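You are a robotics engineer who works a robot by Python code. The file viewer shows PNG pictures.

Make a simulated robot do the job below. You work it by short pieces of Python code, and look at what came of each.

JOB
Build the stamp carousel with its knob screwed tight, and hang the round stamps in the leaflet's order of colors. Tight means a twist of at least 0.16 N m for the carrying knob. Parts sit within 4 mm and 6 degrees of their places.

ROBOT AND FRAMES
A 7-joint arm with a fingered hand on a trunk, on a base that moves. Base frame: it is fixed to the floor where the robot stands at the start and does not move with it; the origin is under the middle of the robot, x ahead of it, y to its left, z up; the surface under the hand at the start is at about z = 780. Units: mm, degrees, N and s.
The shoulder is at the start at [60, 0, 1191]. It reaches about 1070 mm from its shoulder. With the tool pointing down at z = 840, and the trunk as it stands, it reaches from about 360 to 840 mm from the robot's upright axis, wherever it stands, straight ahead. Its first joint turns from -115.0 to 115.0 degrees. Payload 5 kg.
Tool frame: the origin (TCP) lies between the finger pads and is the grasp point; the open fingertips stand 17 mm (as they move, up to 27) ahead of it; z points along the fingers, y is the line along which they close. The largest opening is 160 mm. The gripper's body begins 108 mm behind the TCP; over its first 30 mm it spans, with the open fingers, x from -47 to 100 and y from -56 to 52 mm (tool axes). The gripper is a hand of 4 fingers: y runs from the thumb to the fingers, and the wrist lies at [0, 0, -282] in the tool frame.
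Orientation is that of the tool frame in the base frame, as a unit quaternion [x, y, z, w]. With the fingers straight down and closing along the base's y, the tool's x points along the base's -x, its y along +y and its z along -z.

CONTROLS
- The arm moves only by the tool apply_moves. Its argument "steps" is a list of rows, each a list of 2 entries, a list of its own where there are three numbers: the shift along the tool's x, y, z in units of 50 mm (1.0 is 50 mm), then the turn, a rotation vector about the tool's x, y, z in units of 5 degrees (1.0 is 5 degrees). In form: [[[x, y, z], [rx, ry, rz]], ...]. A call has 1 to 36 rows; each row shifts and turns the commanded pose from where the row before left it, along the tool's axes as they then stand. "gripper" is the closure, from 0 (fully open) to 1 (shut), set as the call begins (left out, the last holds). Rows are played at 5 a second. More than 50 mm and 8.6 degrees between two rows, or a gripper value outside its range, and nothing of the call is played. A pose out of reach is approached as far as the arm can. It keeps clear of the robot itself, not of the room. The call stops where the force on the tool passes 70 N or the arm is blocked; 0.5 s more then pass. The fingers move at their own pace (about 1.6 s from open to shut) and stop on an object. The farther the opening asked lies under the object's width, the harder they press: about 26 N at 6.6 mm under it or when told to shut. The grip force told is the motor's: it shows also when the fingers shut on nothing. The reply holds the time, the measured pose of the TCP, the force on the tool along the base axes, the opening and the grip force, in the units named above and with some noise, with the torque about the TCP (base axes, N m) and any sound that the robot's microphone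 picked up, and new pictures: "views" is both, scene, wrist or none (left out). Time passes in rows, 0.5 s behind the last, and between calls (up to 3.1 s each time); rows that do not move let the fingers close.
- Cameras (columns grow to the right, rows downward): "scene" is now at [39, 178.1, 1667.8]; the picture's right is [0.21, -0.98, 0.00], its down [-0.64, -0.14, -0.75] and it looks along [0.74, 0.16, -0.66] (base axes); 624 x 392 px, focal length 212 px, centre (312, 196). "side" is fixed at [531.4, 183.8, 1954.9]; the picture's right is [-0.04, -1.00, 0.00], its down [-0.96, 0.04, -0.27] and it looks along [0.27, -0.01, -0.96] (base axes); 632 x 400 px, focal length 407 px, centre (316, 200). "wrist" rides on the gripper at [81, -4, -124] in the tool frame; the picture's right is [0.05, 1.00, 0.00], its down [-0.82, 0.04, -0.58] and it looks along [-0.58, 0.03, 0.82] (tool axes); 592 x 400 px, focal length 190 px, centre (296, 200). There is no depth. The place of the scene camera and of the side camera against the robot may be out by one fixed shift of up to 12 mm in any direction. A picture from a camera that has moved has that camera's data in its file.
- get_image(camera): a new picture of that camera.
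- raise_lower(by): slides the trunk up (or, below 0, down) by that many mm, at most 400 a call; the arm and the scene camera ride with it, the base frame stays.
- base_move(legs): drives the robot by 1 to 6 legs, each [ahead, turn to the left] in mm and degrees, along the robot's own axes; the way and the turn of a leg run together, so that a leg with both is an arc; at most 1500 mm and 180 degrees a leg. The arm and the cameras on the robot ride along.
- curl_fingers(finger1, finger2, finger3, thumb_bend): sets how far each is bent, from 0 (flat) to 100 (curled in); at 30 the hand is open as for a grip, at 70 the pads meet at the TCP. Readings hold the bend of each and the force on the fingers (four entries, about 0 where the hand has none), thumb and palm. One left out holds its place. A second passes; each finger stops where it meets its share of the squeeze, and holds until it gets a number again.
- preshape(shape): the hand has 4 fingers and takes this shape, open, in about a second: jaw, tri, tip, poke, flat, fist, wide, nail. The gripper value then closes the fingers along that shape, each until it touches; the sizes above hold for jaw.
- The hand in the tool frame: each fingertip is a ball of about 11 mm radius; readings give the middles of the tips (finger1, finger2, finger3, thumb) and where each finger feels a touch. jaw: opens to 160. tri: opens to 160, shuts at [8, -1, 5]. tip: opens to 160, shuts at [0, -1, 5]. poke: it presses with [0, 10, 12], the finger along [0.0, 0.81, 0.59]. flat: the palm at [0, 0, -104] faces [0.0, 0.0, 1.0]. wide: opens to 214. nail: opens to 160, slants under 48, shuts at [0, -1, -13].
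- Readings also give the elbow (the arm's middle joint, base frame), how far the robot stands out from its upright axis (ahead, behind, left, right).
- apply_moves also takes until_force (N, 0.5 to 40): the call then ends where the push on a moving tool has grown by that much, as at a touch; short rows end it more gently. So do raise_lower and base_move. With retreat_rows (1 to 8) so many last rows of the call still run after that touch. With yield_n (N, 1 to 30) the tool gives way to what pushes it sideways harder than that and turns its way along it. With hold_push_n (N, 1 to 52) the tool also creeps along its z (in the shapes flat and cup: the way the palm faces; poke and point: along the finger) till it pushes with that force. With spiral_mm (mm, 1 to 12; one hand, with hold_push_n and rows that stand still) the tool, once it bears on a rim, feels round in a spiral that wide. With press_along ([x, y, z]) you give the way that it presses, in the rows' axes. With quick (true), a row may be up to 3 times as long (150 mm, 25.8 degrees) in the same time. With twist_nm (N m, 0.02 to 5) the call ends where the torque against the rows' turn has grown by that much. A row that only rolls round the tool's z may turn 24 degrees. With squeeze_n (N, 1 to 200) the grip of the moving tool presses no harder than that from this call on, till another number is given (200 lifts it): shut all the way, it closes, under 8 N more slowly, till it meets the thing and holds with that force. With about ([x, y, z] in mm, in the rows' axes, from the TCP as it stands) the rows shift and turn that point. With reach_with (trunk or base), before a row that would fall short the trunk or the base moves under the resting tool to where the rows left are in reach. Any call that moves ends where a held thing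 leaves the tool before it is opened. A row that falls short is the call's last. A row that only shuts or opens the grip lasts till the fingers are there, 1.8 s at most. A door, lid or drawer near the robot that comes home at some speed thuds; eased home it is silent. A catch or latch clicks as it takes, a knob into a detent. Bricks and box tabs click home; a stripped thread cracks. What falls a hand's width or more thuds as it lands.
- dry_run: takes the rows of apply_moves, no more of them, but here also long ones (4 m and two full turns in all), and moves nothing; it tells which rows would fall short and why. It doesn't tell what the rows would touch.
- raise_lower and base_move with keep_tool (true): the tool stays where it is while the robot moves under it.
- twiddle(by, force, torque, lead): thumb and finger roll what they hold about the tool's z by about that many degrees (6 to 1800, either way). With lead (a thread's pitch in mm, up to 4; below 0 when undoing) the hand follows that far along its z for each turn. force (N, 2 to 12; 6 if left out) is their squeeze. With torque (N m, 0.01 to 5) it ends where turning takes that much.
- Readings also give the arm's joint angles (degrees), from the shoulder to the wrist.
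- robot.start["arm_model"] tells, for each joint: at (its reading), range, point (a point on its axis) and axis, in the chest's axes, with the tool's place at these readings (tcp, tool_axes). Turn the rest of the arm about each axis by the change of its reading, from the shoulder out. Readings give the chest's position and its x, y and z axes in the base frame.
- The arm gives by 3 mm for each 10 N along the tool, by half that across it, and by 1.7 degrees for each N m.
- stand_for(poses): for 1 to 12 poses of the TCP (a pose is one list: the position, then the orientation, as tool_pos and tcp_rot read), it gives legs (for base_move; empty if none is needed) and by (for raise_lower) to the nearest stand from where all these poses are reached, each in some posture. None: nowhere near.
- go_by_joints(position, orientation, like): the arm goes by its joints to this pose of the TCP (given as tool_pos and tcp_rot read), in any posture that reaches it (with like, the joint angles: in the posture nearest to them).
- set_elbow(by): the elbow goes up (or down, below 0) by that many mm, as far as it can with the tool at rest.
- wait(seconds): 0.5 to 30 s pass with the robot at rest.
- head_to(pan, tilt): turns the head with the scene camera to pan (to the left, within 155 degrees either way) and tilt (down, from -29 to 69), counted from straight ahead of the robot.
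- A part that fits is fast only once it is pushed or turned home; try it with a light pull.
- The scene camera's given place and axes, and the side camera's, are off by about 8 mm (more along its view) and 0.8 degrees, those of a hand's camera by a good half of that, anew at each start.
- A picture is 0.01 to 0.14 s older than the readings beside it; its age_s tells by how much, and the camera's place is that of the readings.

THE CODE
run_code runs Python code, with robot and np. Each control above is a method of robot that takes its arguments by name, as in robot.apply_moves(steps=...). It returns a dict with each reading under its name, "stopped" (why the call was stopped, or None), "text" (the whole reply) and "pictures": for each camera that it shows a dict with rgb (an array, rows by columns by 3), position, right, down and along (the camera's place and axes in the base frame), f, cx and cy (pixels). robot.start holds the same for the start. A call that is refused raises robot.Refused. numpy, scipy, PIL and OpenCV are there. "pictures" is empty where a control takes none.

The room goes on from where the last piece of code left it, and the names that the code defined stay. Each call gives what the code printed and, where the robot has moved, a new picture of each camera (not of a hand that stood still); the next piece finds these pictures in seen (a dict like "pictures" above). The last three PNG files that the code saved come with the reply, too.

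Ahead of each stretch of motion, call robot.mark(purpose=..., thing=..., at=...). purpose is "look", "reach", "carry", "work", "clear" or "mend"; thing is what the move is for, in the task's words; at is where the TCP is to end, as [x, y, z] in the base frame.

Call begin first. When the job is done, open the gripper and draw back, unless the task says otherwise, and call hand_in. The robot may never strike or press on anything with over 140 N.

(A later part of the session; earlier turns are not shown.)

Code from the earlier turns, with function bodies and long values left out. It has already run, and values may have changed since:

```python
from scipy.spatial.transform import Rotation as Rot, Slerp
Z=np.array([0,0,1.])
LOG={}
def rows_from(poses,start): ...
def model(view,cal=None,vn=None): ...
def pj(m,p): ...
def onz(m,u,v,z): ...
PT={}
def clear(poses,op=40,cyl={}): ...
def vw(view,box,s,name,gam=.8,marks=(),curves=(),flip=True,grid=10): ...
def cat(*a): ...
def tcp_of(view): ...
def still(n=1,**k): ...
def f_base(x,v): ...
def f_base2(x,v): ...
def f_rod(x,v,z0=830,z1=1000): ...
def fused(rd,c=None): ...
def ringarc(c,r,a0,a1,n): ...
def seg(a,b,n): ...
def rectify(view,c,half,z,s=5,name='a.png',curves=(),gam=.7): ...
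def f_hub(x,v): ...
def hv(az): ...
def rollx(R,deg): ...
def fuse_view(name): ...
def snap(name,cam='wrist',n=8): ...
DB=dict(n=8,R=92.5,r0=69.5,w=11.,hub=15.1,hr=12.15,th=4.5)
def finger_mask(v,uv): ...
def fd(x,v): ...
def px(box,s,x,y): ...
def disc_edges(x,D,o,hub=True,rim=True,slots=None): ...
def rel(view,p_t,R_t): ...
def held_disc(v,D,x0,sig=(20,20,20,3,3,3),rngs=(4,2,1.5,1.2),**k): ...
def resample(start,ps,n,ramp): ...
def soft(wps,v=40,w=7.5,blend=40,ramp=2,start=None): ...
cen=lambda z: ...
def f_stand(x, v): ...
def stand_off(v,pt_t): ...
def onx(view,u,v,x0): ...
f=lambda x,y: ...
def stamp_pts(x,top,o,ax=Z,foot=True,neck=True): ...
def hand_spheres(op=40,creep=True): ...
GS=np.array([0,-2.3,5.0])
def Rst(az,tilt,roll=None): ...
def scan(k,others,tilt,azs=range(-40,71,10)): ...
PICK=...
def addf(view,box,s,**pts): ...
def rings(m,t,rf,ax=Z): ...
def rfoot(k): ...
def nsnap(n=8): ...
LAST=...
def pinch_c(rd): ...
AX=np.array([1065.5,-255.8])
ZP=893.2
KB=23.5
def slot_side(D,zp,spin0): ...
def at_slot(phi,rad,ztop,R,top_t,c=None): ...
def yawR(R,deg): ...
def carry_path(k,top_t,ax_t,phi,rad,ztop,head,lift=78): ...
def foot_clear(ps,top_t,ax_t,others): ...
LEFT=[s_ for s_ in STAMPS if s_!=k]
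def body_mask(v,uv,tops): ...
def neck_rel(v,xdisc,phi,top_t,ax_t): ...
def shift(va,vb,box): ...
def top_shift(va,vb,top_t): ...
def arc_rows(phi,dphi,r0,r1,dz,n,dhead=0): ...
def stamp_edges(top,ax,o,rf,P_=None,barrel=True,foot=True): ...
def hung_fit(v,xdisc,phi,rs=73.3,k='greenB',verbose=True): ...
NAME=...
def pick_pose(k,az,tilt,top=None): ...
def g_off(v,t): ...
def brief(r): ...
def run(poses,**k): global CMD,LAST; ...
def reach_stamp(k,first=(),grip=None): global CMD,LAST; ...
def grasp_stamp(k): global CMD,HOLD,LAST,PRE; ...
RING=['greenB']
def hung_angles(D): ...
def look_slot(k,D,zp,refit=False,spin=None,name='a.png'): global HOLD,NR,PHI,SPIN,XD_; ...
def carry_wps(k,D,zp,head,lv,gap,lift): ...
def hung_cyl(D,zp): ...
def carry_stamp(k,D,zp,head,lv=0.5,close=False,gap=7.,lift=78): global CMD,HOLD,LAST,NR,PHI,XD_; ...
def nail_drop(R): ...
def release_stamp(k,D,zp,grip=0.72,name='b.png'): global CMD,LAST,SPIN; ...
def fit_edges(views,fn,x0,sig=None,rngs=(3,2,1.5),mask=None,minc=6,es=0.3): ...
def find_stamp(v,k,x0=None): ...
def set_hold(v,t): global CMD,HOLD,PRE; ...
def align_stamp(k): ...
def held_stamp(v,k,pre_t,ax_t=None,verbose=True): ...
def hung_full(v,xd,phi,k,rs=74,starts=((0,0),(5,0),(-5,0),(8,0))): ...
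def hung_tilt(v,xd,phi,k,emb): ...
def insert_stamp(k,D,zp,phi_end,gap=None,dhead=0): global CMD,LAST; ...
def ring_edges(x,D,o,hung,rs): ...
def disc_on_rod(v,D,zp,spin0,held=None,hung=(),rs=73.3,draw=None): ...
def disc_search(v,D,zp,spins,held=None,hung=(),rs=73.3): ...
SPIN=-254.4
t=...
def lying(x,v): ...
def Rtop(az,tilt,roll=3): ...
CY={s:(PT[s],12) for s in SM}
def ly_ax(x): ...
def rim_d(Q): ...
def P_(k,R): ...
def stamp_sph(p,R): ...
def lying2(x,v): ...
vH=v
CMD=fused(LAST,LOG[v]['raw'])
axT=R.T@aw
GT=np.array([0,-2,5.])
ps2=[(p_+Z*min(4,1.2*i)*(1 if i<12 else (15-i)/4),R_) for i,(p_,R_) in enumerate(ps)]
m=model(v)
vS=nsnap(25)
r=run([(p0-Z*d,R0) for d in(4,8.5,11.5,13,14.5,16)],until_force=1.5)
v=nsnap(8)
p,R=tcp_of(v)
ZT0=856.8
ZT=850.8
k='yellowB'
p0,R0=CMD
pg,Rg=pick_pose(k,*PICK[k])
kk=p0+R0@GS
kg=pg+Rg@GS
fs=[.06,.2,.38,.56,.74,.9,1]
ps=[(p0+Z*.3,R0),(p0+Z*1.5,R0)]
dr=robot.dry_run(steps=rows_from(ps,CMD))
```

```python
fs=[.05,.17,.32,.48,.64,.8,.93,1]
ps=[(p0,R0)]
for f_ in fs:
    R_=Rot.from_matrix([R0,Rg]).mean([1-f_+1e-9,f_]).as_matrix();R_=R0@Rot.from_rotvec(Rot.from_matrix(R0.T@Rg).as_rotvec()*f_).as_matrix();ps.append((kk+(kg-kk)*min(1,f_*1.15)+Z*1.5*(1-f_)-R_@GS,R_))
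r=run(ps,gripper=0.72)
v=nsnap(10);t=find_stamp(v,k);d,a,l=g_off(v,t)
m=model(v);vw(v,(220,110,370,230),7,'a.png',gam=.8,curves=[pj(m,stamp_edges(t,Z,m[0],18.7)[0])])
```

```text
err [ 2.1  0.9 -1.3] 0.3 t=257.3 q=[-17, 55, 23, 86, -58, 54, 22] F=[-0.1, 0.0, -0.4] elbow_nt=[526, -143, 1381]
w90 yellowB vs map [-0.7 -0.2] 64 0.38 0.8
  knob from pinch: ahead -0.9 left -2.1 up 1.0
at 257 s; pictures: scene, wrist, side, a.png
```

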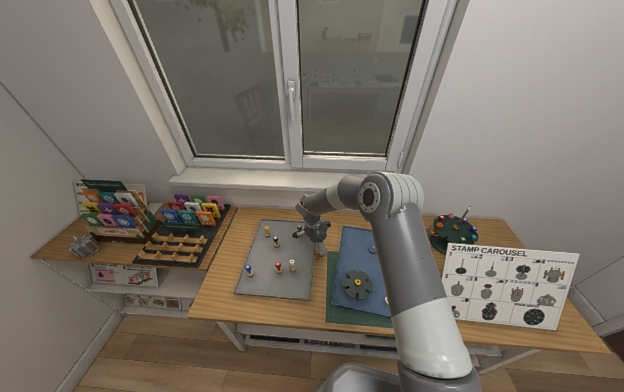

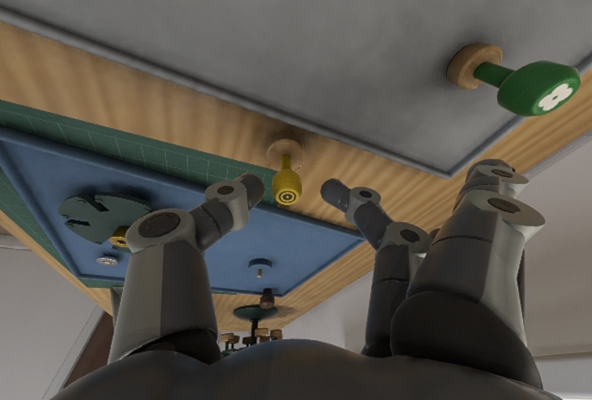

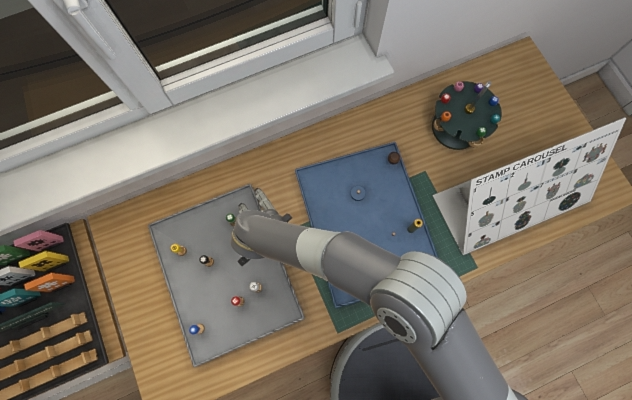

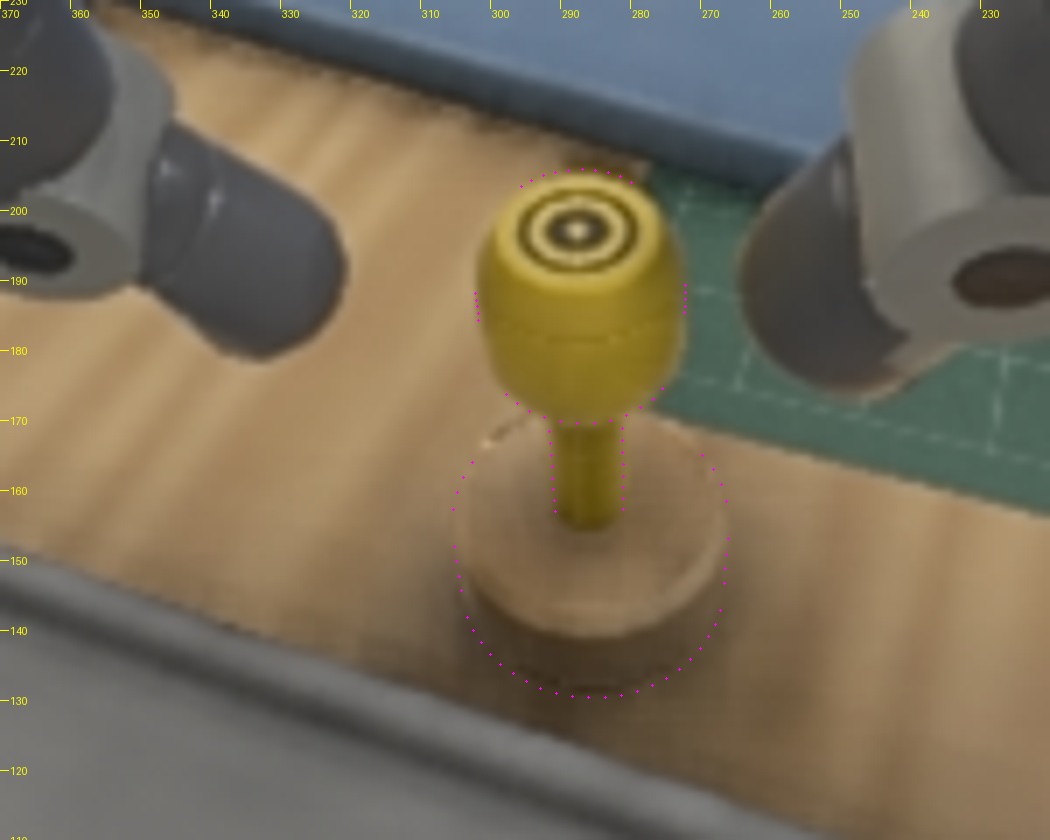

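```python
set_hold(v,t);v0=v;p0,R0=CMD
r=run([(p0+(d*[1,1,0])*.5,R0),(p0+d*[1,1,0]*.8,R0),(p0+d*[1,1,0]*.8,R0)]) if False else still(2,gripper=1.0,squeeze_n=10)
print(r['fingertips'],r['finger forces'],r['gripper_width'],r['bend'])
v=nsnap(10);m=model(v)
print('top shift',shift(v0,v,(279,190,297,204)),'foot',shift(v0,v,(272,135,302,150)))
vw(v,(220,110,370,230),7,'a.png',gam=.8)
```

```text
err [ 0.2 -0.4  0.3] 0.2 t=259.4 q=[-17, 55, 22, 86, -59, 54, 22] F=[0.5, 0.2, -0.1] elbow_nt=[525, -141, 1379]
[[28.8, 106.1, -0.7], [-0.1, 19.2, 5.5], [-29.7, 105.6, -1.1], [-0.4, -23.6, 3.7]] [0.0, 9.1, 0.0, 0.0, 9.3, 0.0] 19.4 [17.0, 66.0, 18.0, 65.0]
top shift None foot (array([1.98, 1.06], dtype=float32), 0.96)
at 259 s; pictures: scene, wrist, side, a.png
```

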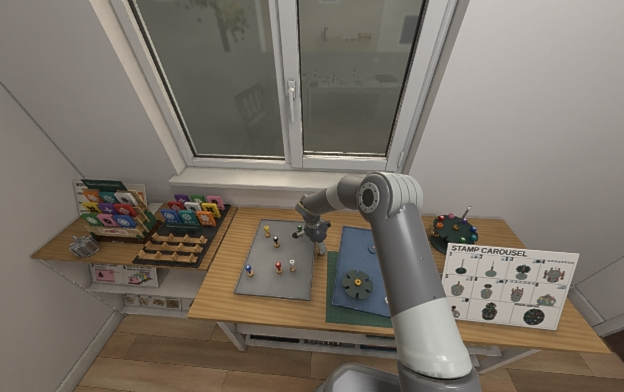

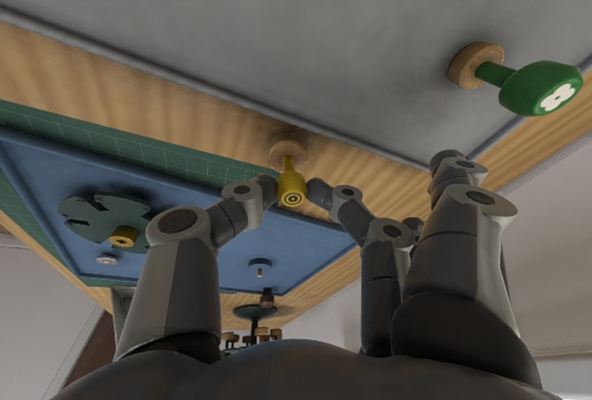

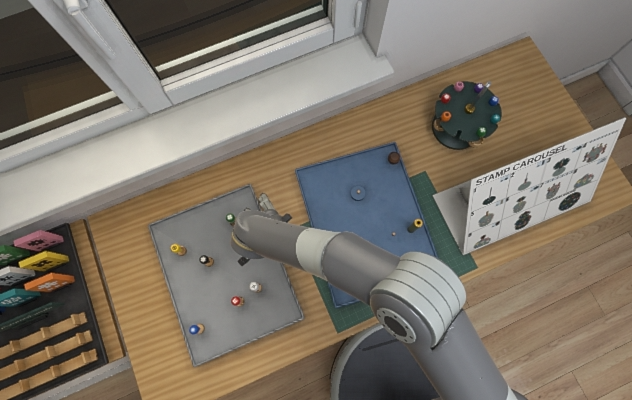

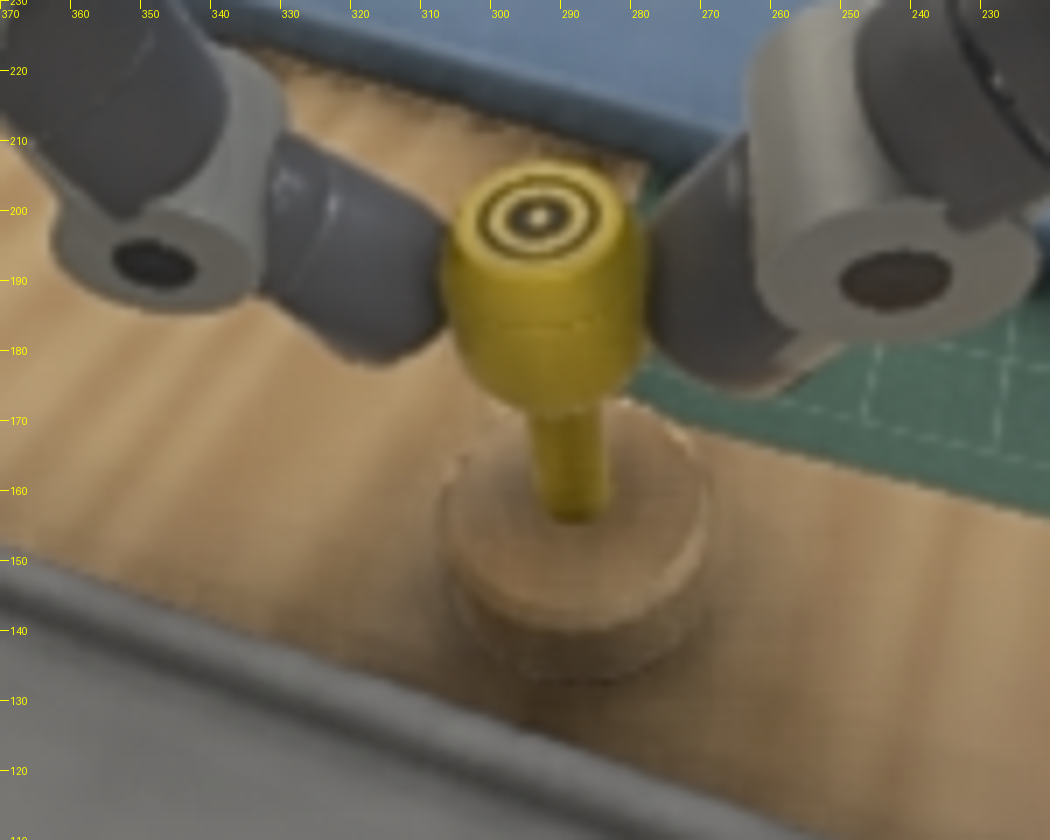

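```python
top_t,ax_t,E=held_stamp(v,k,None,None);HOLD=(top_t,ax_t,v);CMD=fused(LAST,LOG[v]['raw']);ZT=ZT0
def carry_stamp(k,D,zp,head,lv=0.5,gap=7.,lift=78,v_=38,wfun=None):
    global CMD,LAST,HOLD,XD_,NR,PHI
    top_t,ax_t,v0=HOLD
    wps,PHI,Re=(wfun or carry_wps)(k,D,zp,head,lv,gap,lift)
    ps=soft(wps,v=v_,w=7,blend=26,ramp=3)
    if k in LEFT:LEFT.remove(k)
    cl=clear(ps[1:],24,dict({s_:(PT[s_],12) for s_ in LEFT},**hung_cyl(D,zp)));cl={a:b for a,b in cl.items() if b[0]<30};fc=foot_clear(ps,top_t,ax_t,LEFT);print(len(ps),'rows',cl,'foot',fc)
    assert cl.get('leaf',[99])[0]>12 and cl.get('rod',[99])[0]>10 and fc>5 and min([99]+[b[0] for a,b in cl.items() if a.endswith('_h')])>2
    dr=robot.dry_run(steps=rows_from(ps,CMD));assert 'every row' in dr['text'],dr['text']
    robot.mark(purpose='carry',thing=NAME[k]+' stamp into its slot',at=at_slot(PHI,D['r0']+5.5,zp+KB+gap,Re,top_t)[0].round().tolist())
    r=run(ps)
    assert not r.get('short')
    print(' grip',r['fingertips'][1],r['fingertips'][3],r['finger forces'])
    look_slot(k,D,zp,refit=False)
carry_stamp('yellowB',DB,ZP,-31,lv=0.7,gap=8)
```

```text
w91 yellowB top [741.5 285.6 852.2] d [ 0.  -0.3 -0.4] pinch y -1.0 lean ahead -1.6 left 0.8 60 0.26 0.88 | alts [(45, np.float64(-1.6)), (42, np.float64(-0.2)), (40, np.float64(-1.3)), (39, np.float64(-0.8)), (31, np.float64(2.8))]
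20 rows {'orange_h': (26, 18, 25)} foot 99
 err [ 0.5 -0.4 -1. ] 0.4 t=264.0 q=[38, 55, 31, 78, -50, 52, -56] F=[-0.1, 0.3, -0.1] elbow_nt=[441, -437, 1388]
 grip [-0.1, 19.2, 5.5] [-0.4, -23.6, 3.7] [0.1, 9.2, 0.0, 0.0, 9.2, 0.0]
  top shift (array([0.12, 0.03], dtype=float32), 0.91)
w92 disc [1065.6 -256.3  893.4   -0.1    0.  -297.9] sd [0.4 0.2 0.3 0.4 0.3 0.2] 70 0.16 1.0
  neck radial 110.1 tangential -0.5 | knob radial 110.2, over plate 6.6
  slot at 152.1
at 264 s; pictures: scene, wrist, side, a.png
```

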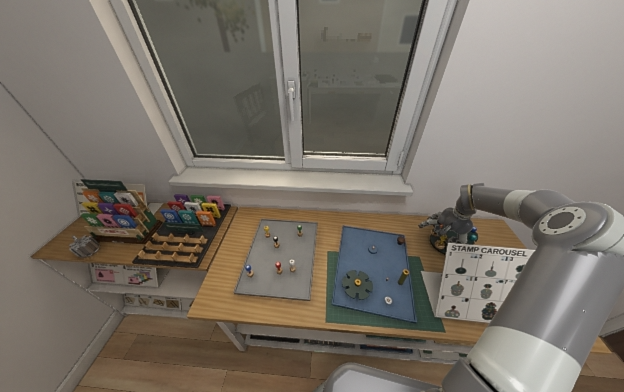

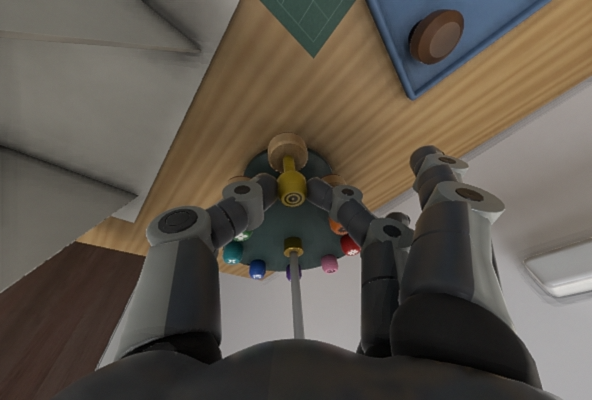

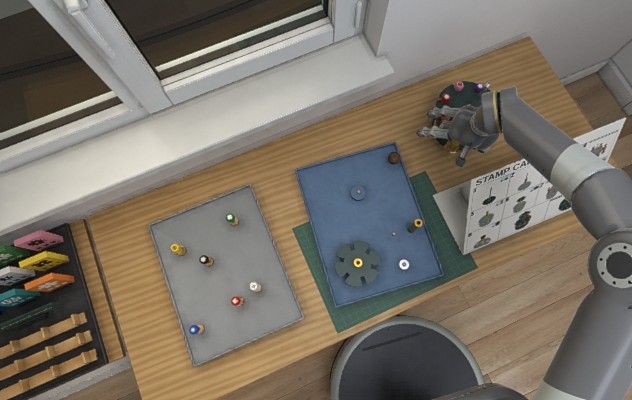

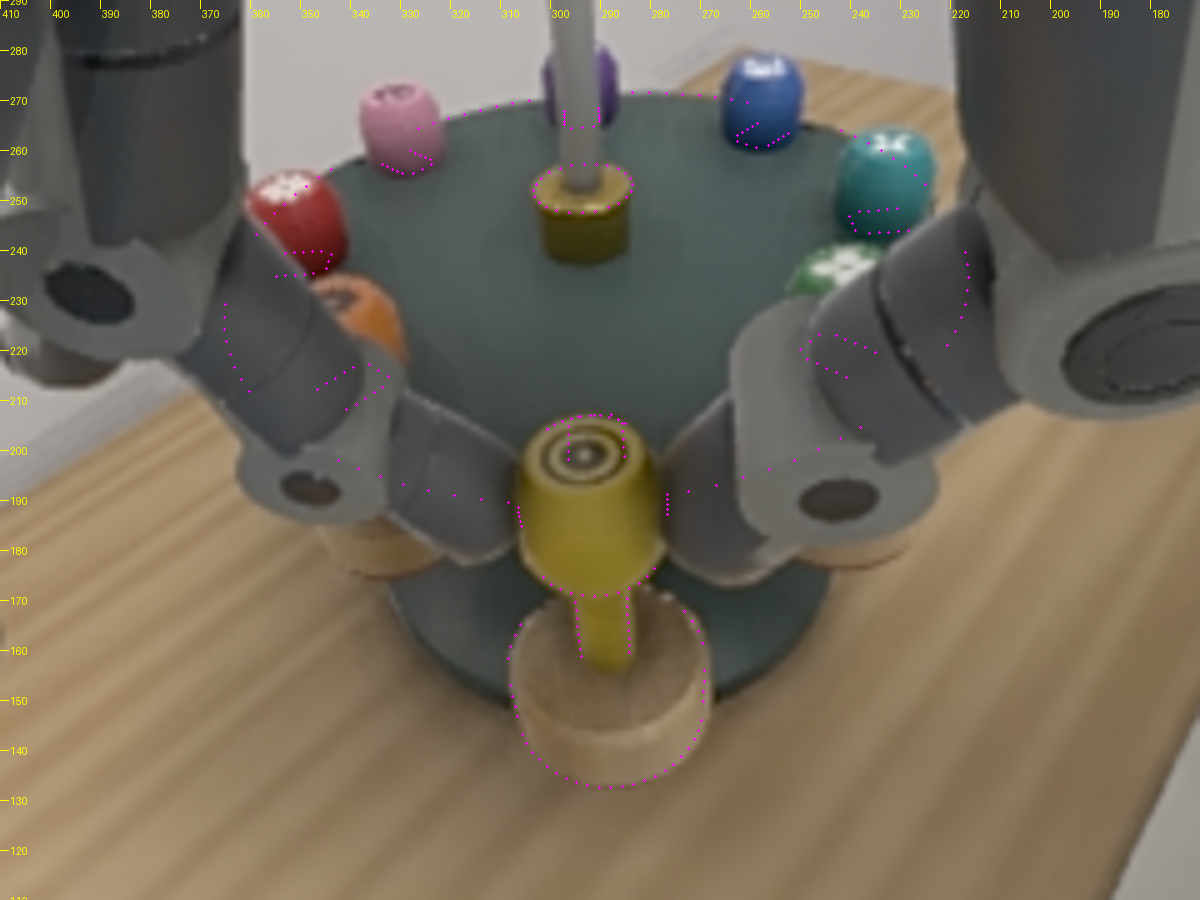

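```python
robot.mark(purpose='carry',thing='big yellow stamp into its slot',at=at_slot(PHI,DB['r0']+4,ZP+KB+4,CMD[1],HOLD[0])[0].round().tolist())
insert_stamp('yellowB',DB,ZP,PHI)
for hd2 in(0,8,17):
  for tl in(3,8,12):
    R_=Rst(hd2,tl);p_=np.array([*(AX+74*hv(197)[:2]),ZP+KB-9])-R_@GS
    hc={a:b for a,b in hung_cyl(DB,ZP).items() if a!='greenB_h'};hc['y']=(np.array([*(AX+73*hv(152)[:2]),ZP+KB]),12)
    print(hd2,tl,{a:b[0] for a,b in clear([(p_+Z*h,R_) for h in(0,20,40)],34,hc).items() if b[0]<45})
```

```text
nail under knob 3.3 {'greenB_h': (8, 7, 7), 'orange_h': (6, 7, 2)} {}
 err [-1.   1.5 -1.5] 0.3 t=266.1 q=[38, 60, 32, 68, -52, 58, -62] F=[0.0, -0.4, 0.0] elbow_nt=[453, -448, 1356]
 err [ 0.8  0.3 -1.4] 0.3 t=266.8 q=[38, 60, 32, 68, -52, 58, -62] F=[-0.2, -0.9, 0.2] elbow_nt=[455, -449, 1357]
  top shift (array([0.09, 0.01], dtype=float32), 0.91)
w93 disc [1064.8 -255.6  893.7   -0.2    0.1 -298. ] sd [0.3 0.2 0.3 0.3 0.2 0.2] 70 0.19 0.96
  neck radial 70.9 tangential -0.4 | knob radial 71.0, over plate 5.6
  slot at 152.0
0 3 {'leaf': 27, 'rod': 31, 'teal_h': 10, 'orange_h': -3, 'y': -5}
0 8 {'leaf': 17, 'rod': 39, 'teal_h': 11, 'orange_h': -3, 'y': -5}
0 12 {'leaf': 9, 'teal_h': 13, 'orange_h': -1, 'y': -5}
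8 3 {'leaf': 25, 'rod': 30, 'teal_h': 5, 'orange_h': 11, 'y': -4}
8 8 {'leaf': 14, 'rod': 42, 'teal_h': 6, 'orange_h': 11, 'y': -3}
8 12 {'leaf': 6, 'teal_h': 8, 'orange_h': 12, 'y': -3}
17 3 {'leaf': 25, 'rod': 29, 'teal_h': 0, 'orange_h': 27, 'y': 1}
17 8 {'leaf': 14, 'rod': 41, 'teal_h': 1, 'orange_h': 27, 'y': 2}
17 12 {'leaf': 5, 'teal_h': 2, 'orange_h': 28, 'y': 2}
at 267 s; pictures: scene, wrist, side, a.png
```

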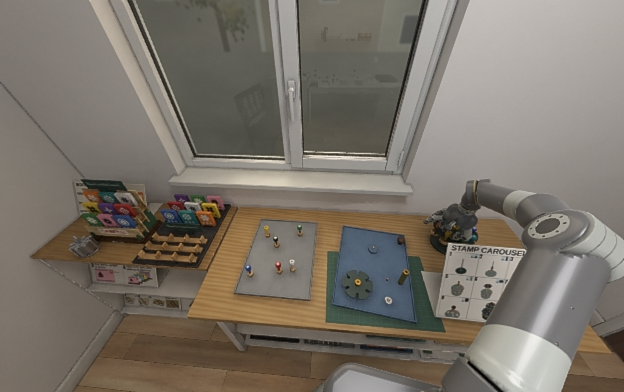

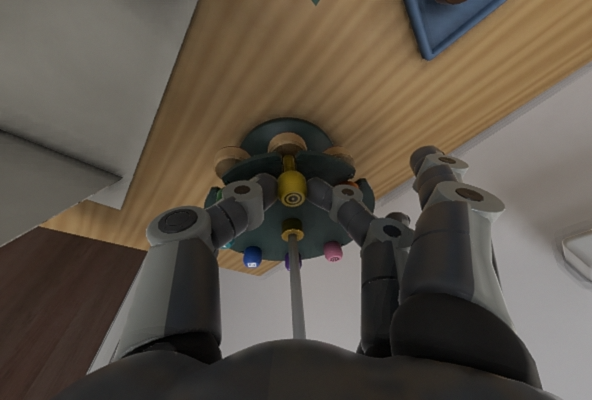

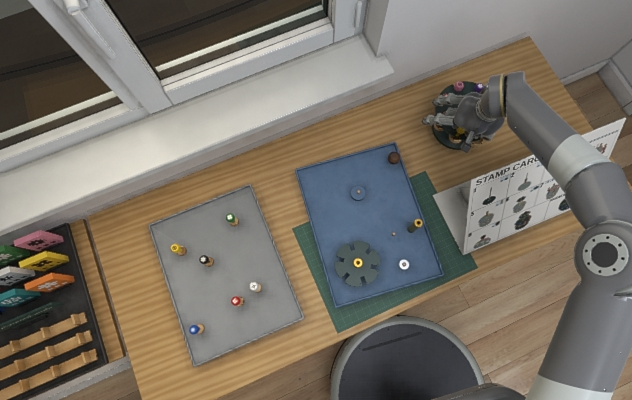

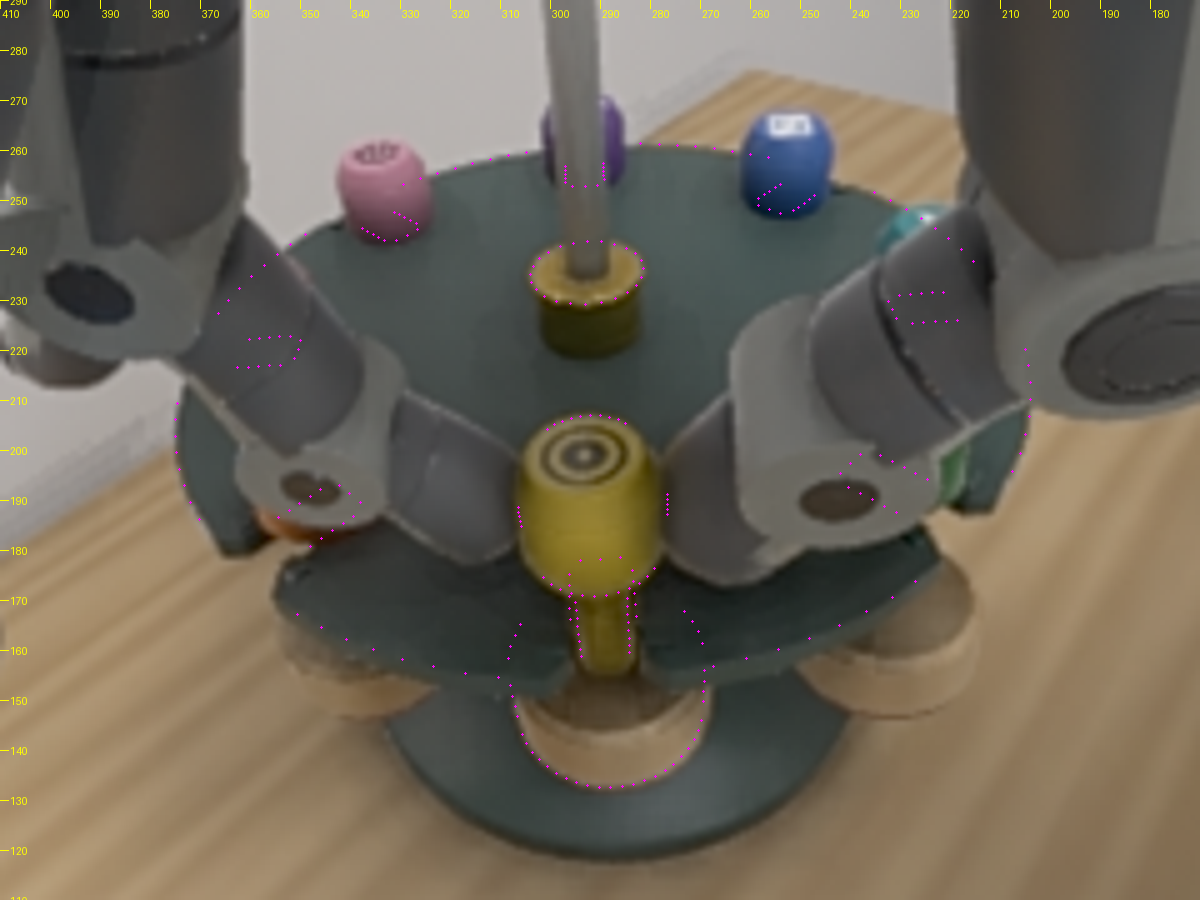

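```python
v='w93';p,R=tcp_of(v);p0,R0=CMD;xd=XD_.copy()
topG=np.array([*(xd[:2]+73.8*hv(SPIN+135)[:2]),xd[2]+KB+.5]);RG=Rst(16,4,3)
pG,RGc=rel(v,topG-Z*6.5-RG@GS,RG)
robot.mark(purpose='clear',thing='big yellow stamp',at=(p0+Z*30).round().tolist())
r=run([(p0-Z*.5,R0),(p0+Z*.5,R0),(p0+Z*6,R0),(p0+Z*17,R0),(p0+Z*28,R0)],gripper=0.785)
RING.append('yellowB')
v=nsnap(10);xd,inf=disc_on_rod(v,DB,ZP,SPIN,None,hung_angles(DB),73.3);SPIN=xd[5]
x,E=hung_full(v,xd,SPIN+hung_angles(DB)[-1],'yellowB',starts=((0,0),(4,0),(-3,0)))
vw(v,(200,100,380,250),6,'a.png',gam=.7,curves=[pj(model(v),E)])
```

```text
err [-0.8  1.5 -0.8] 0.3 t=269.1 q=[38, 58, 32, 68, -51, 60, -63] F=[-0.6, -0.6, -0.3] elbow_nt=[448, -444, 1369]
w94 disc [1064.8 -255.3  894.1   -0.2   -0.1 -298.4] sd [0.3 0.2 0.3 0.2 0.2 0.1] 76 0.18 1.0
[73.1 -0.1  0.1 -1.7  0.4] [0.4 0.1 0.6 0.3 0.2] 62 0.15 0.98
[73.  -0.2  0.1 -1.7  0.4] [0.4 0.1 0.6 0.3 0.2] 62 0.16 0.98
[73.1 -0.1  0.1 -1.7  0.4] [0.4 0.1 0.6 0.3 0.2] 62 0.15 0.98
at 269 s; pictures: scene, wrist, side, a.png
```

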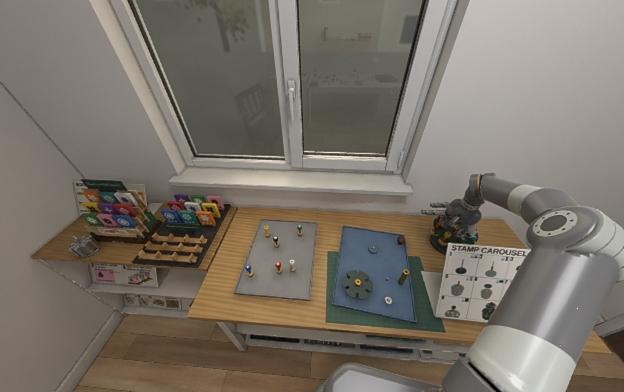

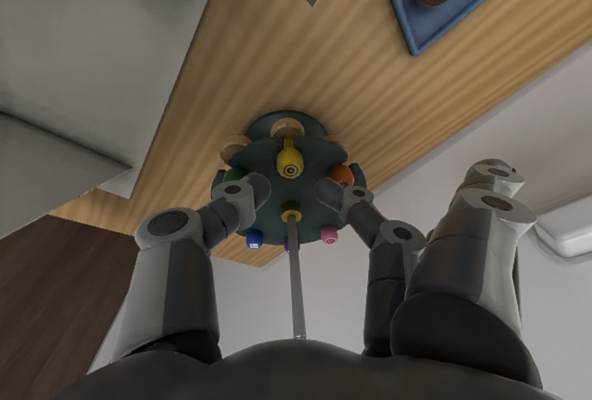

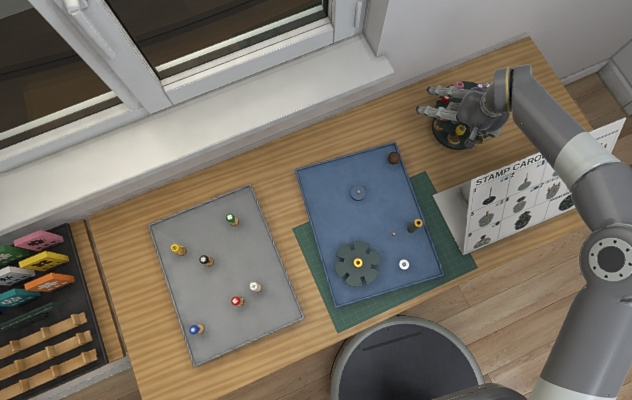

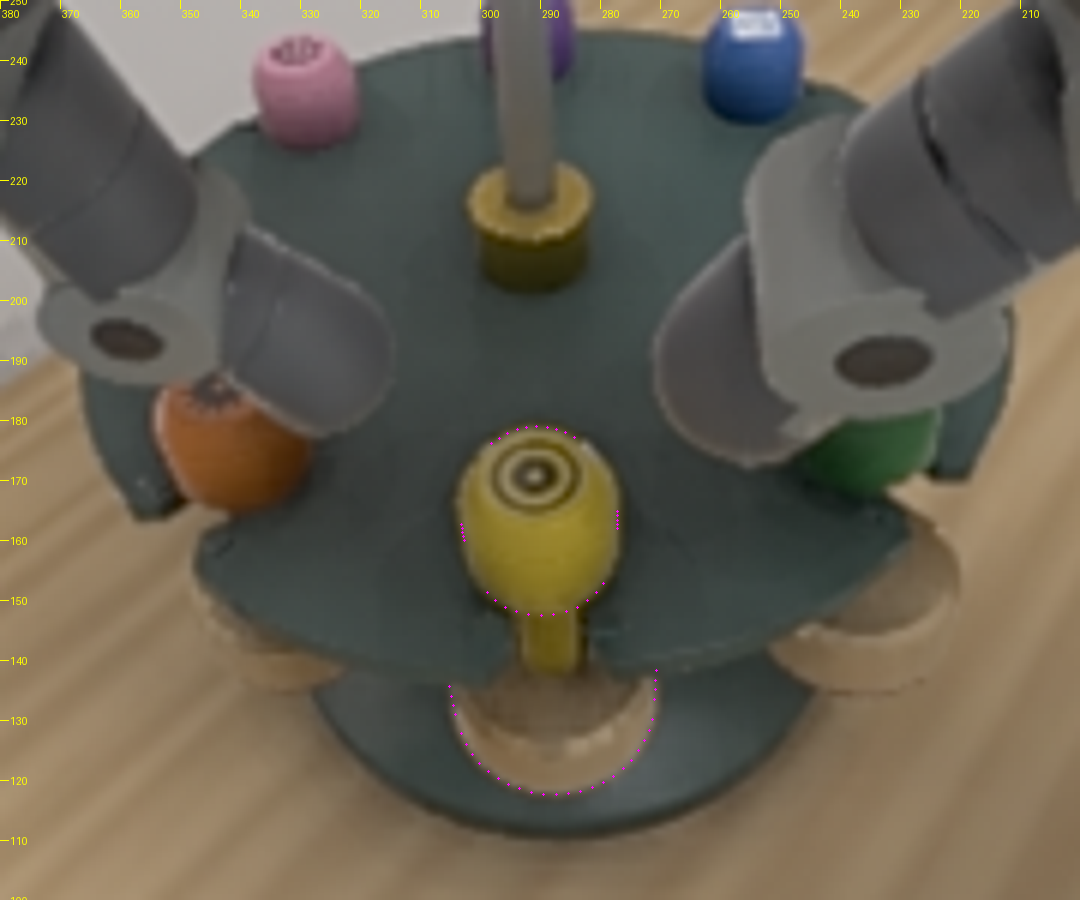

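```python
p0,R0=CMD
topG=np.array([*(xd[:2]+73.8*hv(SPIN+135)[:2]),xd[2]+KB+.5])
pG,RGc=rel(v,topG-Z*6.5-RG@GS,RG)
Rm=R0@Rot.from_rotvec(Rot.from_matrix(R0.T@RGc).as_rotvec()*.5).as_matrix()
pm=np.array([*(xd[:2]+73*hv(SPIN+135-22)[:2]),pG[2]+38])
ps=soft([(pm,Rm),(pG+Z*33,RGc),(pG+Z*24,RGc)],v=14,w=7.5,blend=8,ramp=1)
cl=clear(ps,34,hung_cyl(DB,ZP));print(len(ps),{a:b for a,b in cl.items() if b[0]<40})
dr=robot.dry_run(steps=rows_from(ps+[(pG,RGc)],CMD));assert 'every row' in dr['text'],dr['text']
assert cl['leaf'][0]>15 and min(b[0] for b in cl.values())>4
robot.mark(purpose='mend',thing='big green stamp, resting on the nubs of its slot',at=pG.round().tolist())
r=run(ps)
v=nsnap(10);xd,inf=disc_on_rod(v,DB,ZP,SPIN,None,hung_angles(DB),73.3)
x,E=hung_full(v,xd,xd[5]+135,'greenB',starts=((0,0),(4,0),(8,0)))
vw(v,(200,100,380,250),6,'a.png',gam=.7,curves=[pj(model(v),E)])
```

```text
8 {'leaf': (28, 7, 31), 'greenB_h': (11, 7, 6), 'teal_h': (12, 7, 6), 'redB_h': (39, 0, 25), 'orange_h': (23, 0, 0), 'yellowB_h': (17, 7, 0)}
 err [-0.4  1.1 -1.8] 0.2 t=271.1 q=[41, 67, 37, 50, -55, 82, -130] F=[0.4, -1.1, 0.0] elbow_nt=[455, -473, 1311]
w95 disc [1065.3 -256.7  893.1   -0.     0.1 -298.2] sd [0.4 0.2 0.4 0.3 0.2 0.1] 75 0.15 0.91
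[75.8 -0.7 -0.  -6.7  0.2] [0.3 0.1 0.6 0.3 0.2] 56 0.14 0.98
[77.3 -0.6  0.4  4.4 -0. ] [0.3 0.1 0.6 0.3 0.3] 55 0.24 0.93
[77.3 -0.6  0.4  4.5 -0. ] [0.3 0.1 0.6 0.3 0.3] 55 0.23 0.93
at 271 s; pictures: scene, wrist, side, a.png
```

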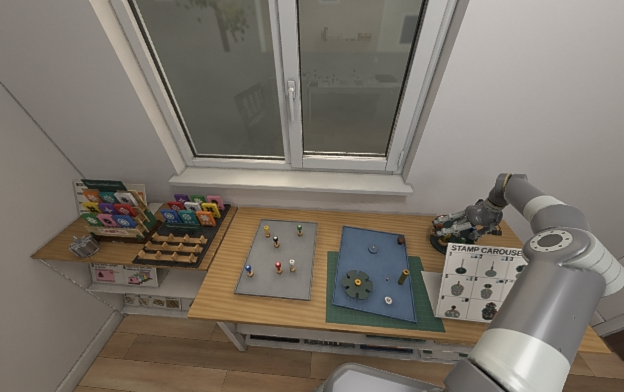

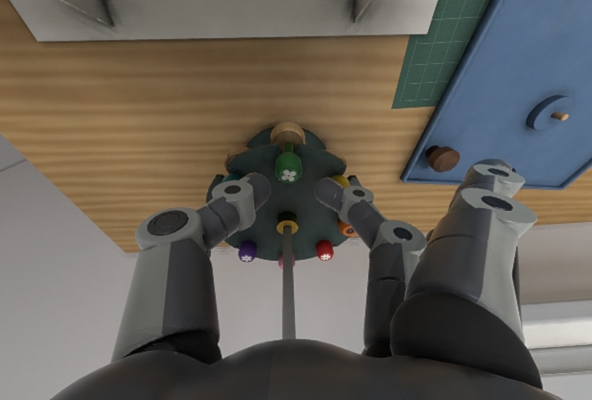

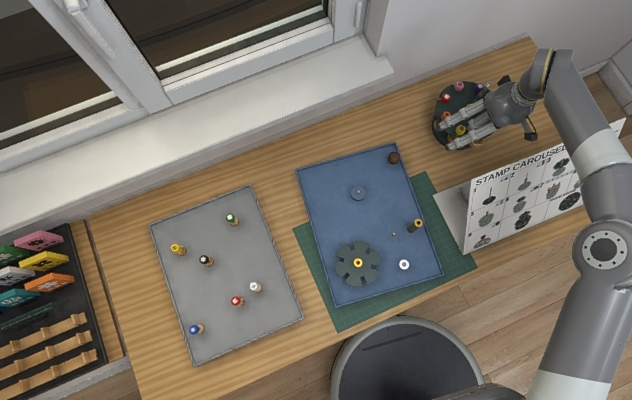

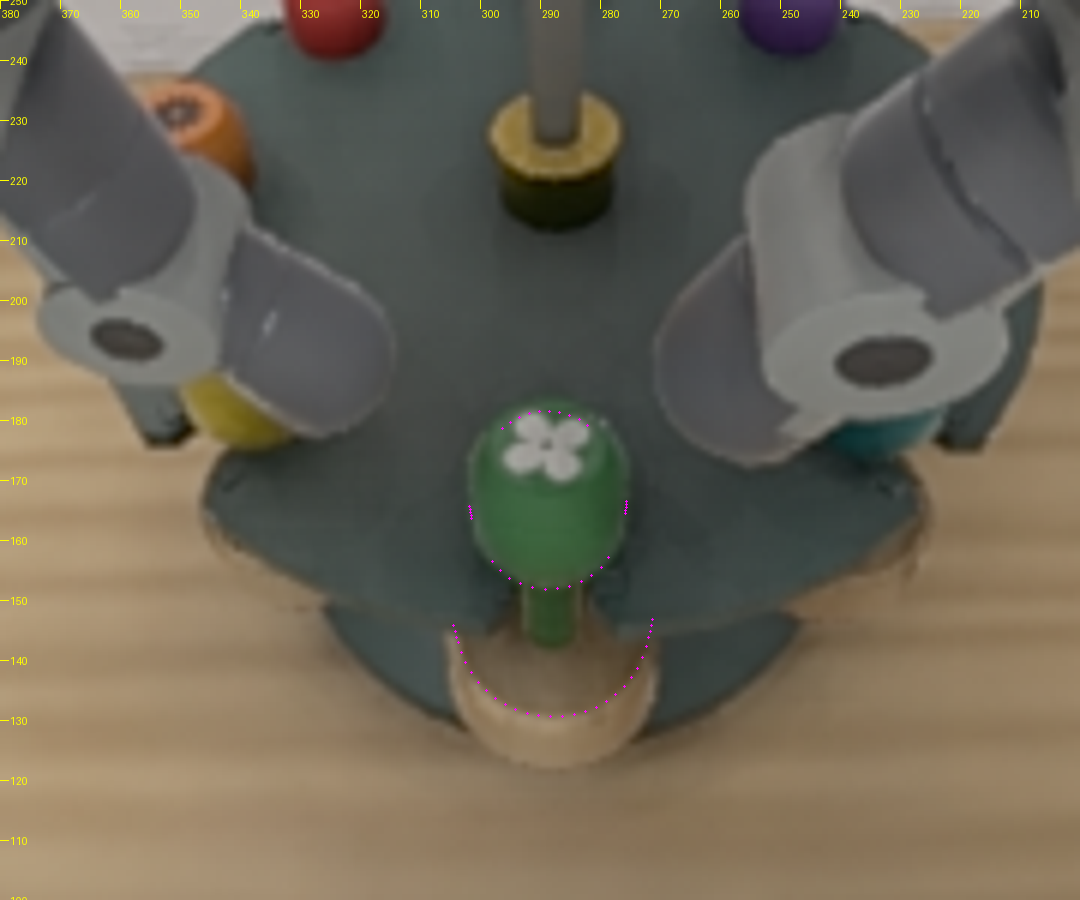

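```python
SPIN=xd[5];phiG=SPIN+135;e=hv(phiG);m=model(v);p,R=tcp_of(v)
topG=onz(m,289,176,xd[2]+KB+.7);print((topG-xd[:3])@e)
pG,RGc=rel(v,topG-Z*7.3+e*.7-R@GS,R)
ps=soft([(pG,RGc)],v=10,blend=5,ramp=1)
r=run(ps,until_force=3)
vp=v;xdp=xd;v=nsnap(10);m=model(v);xd,inf=disc_on_rod(v,DB,ZP,SPIN,None,hung_angles(DB),73.3)
tp=topG+xd[:3]-xdp[:3];g_off(v,tp);print(r['finger forces'])
vw(v,(200,100,380,250),6,'a.png',gam=.7,marks=[pj(m,tp)])
```

```text
75.41406297651152
 err [-1.2  0.7  0.2] 0.2 t=272.6 q=[42, 68, 37, 51, -55, 79, -129] F=[-0.5, 1.1, -0.1] elbow_nt=[452, -476, 1303]
w96 disc [1064.3 -256.7  893.7   -0.1   -0.  -298.8] sd [0.3 0.2 0.3 0.3 0.2 0.1] 74 0.18 0.97
  knob from pinch: ahead -0.2 left 0.6 up -2.9
[0.0, 0.1, 0.0, 0.0, 0.1, 0.0]
at 273 s; pictures: scene, wrist, side, a.png
```

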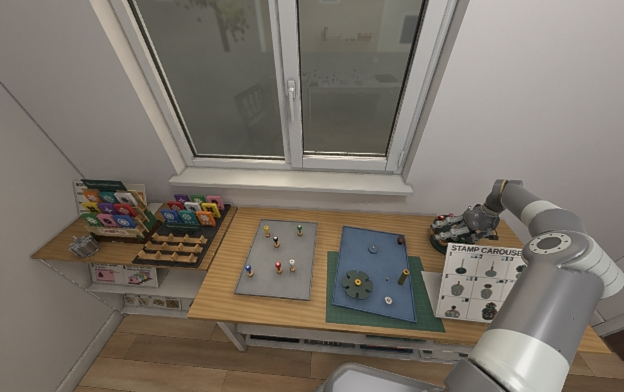

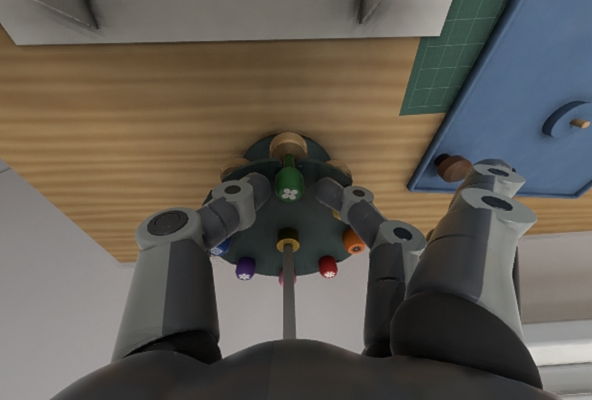

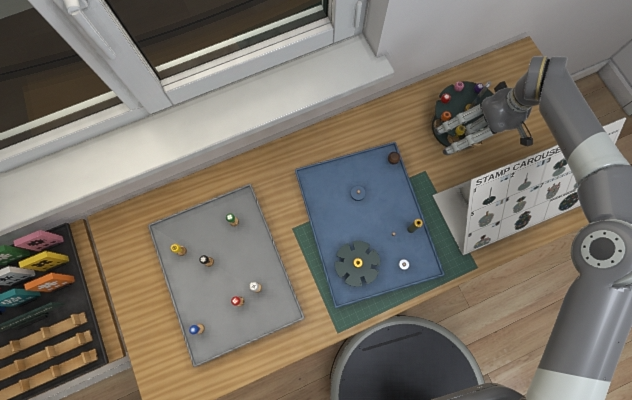

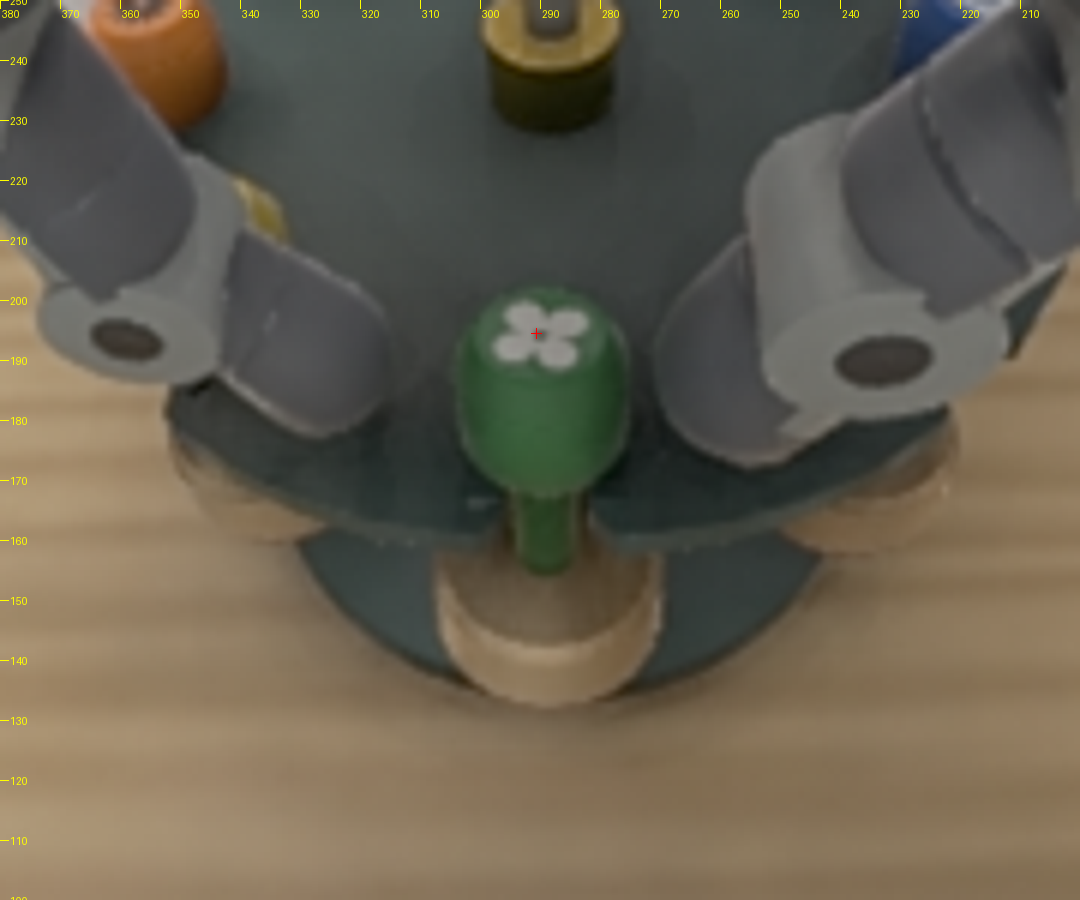

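```python
p0,R0=CMD;p1=p0-Z*1.2
r=run([(p1,R0),(p1,R0),(p1,R0),(p1+Z*.4-e*1.5,R0),(p1+Z*.6-e*4,R0),(p1+Z*.6-e*5.8,R0)],gripper=1.0,squeeze_n=8)
print(r['fingertips'],r['finger forces'])
v=nsnap(10);m=model(v);p,R=tcp_of(v)
xd,inf=disc_on_rod(v,DB,ZP,SPIN,None,hung_angles(DB),73.3)
q=p+R@GS-xd[:3];print('pinch radial',q@e,q[2])
vw(v,(200,100,380,250),6,'a.png',gam=.7)
```

```text
err [-1.4 -0.6 -1.4] 0.2 t=274.3 q=[41, 70, 36, 48, -55, 80, -130] F=[-1.1, 0.0, 0.2] elbow_nt=[458, -475, 1294]
[[30.6, 108.3, -2.1], [0.7, 19.7, 6.2], [-30.0, 106.4, -2.2], [-0.3, -21.9, 3.5]] [0.0, 7.3, 0.1, 0.1, 7.2, 0.1]
w97 disc [1064.9 -256.6  893.9    0.1   -0.1 -299.1] sd [0.3 0.2 0.3 0.2 0.2 0.2] 69 0.2 0.99
pinch radial 70.46689038981322 16.663538988060168
at 274 s; pictures: scene, wrist, side, a.png
```

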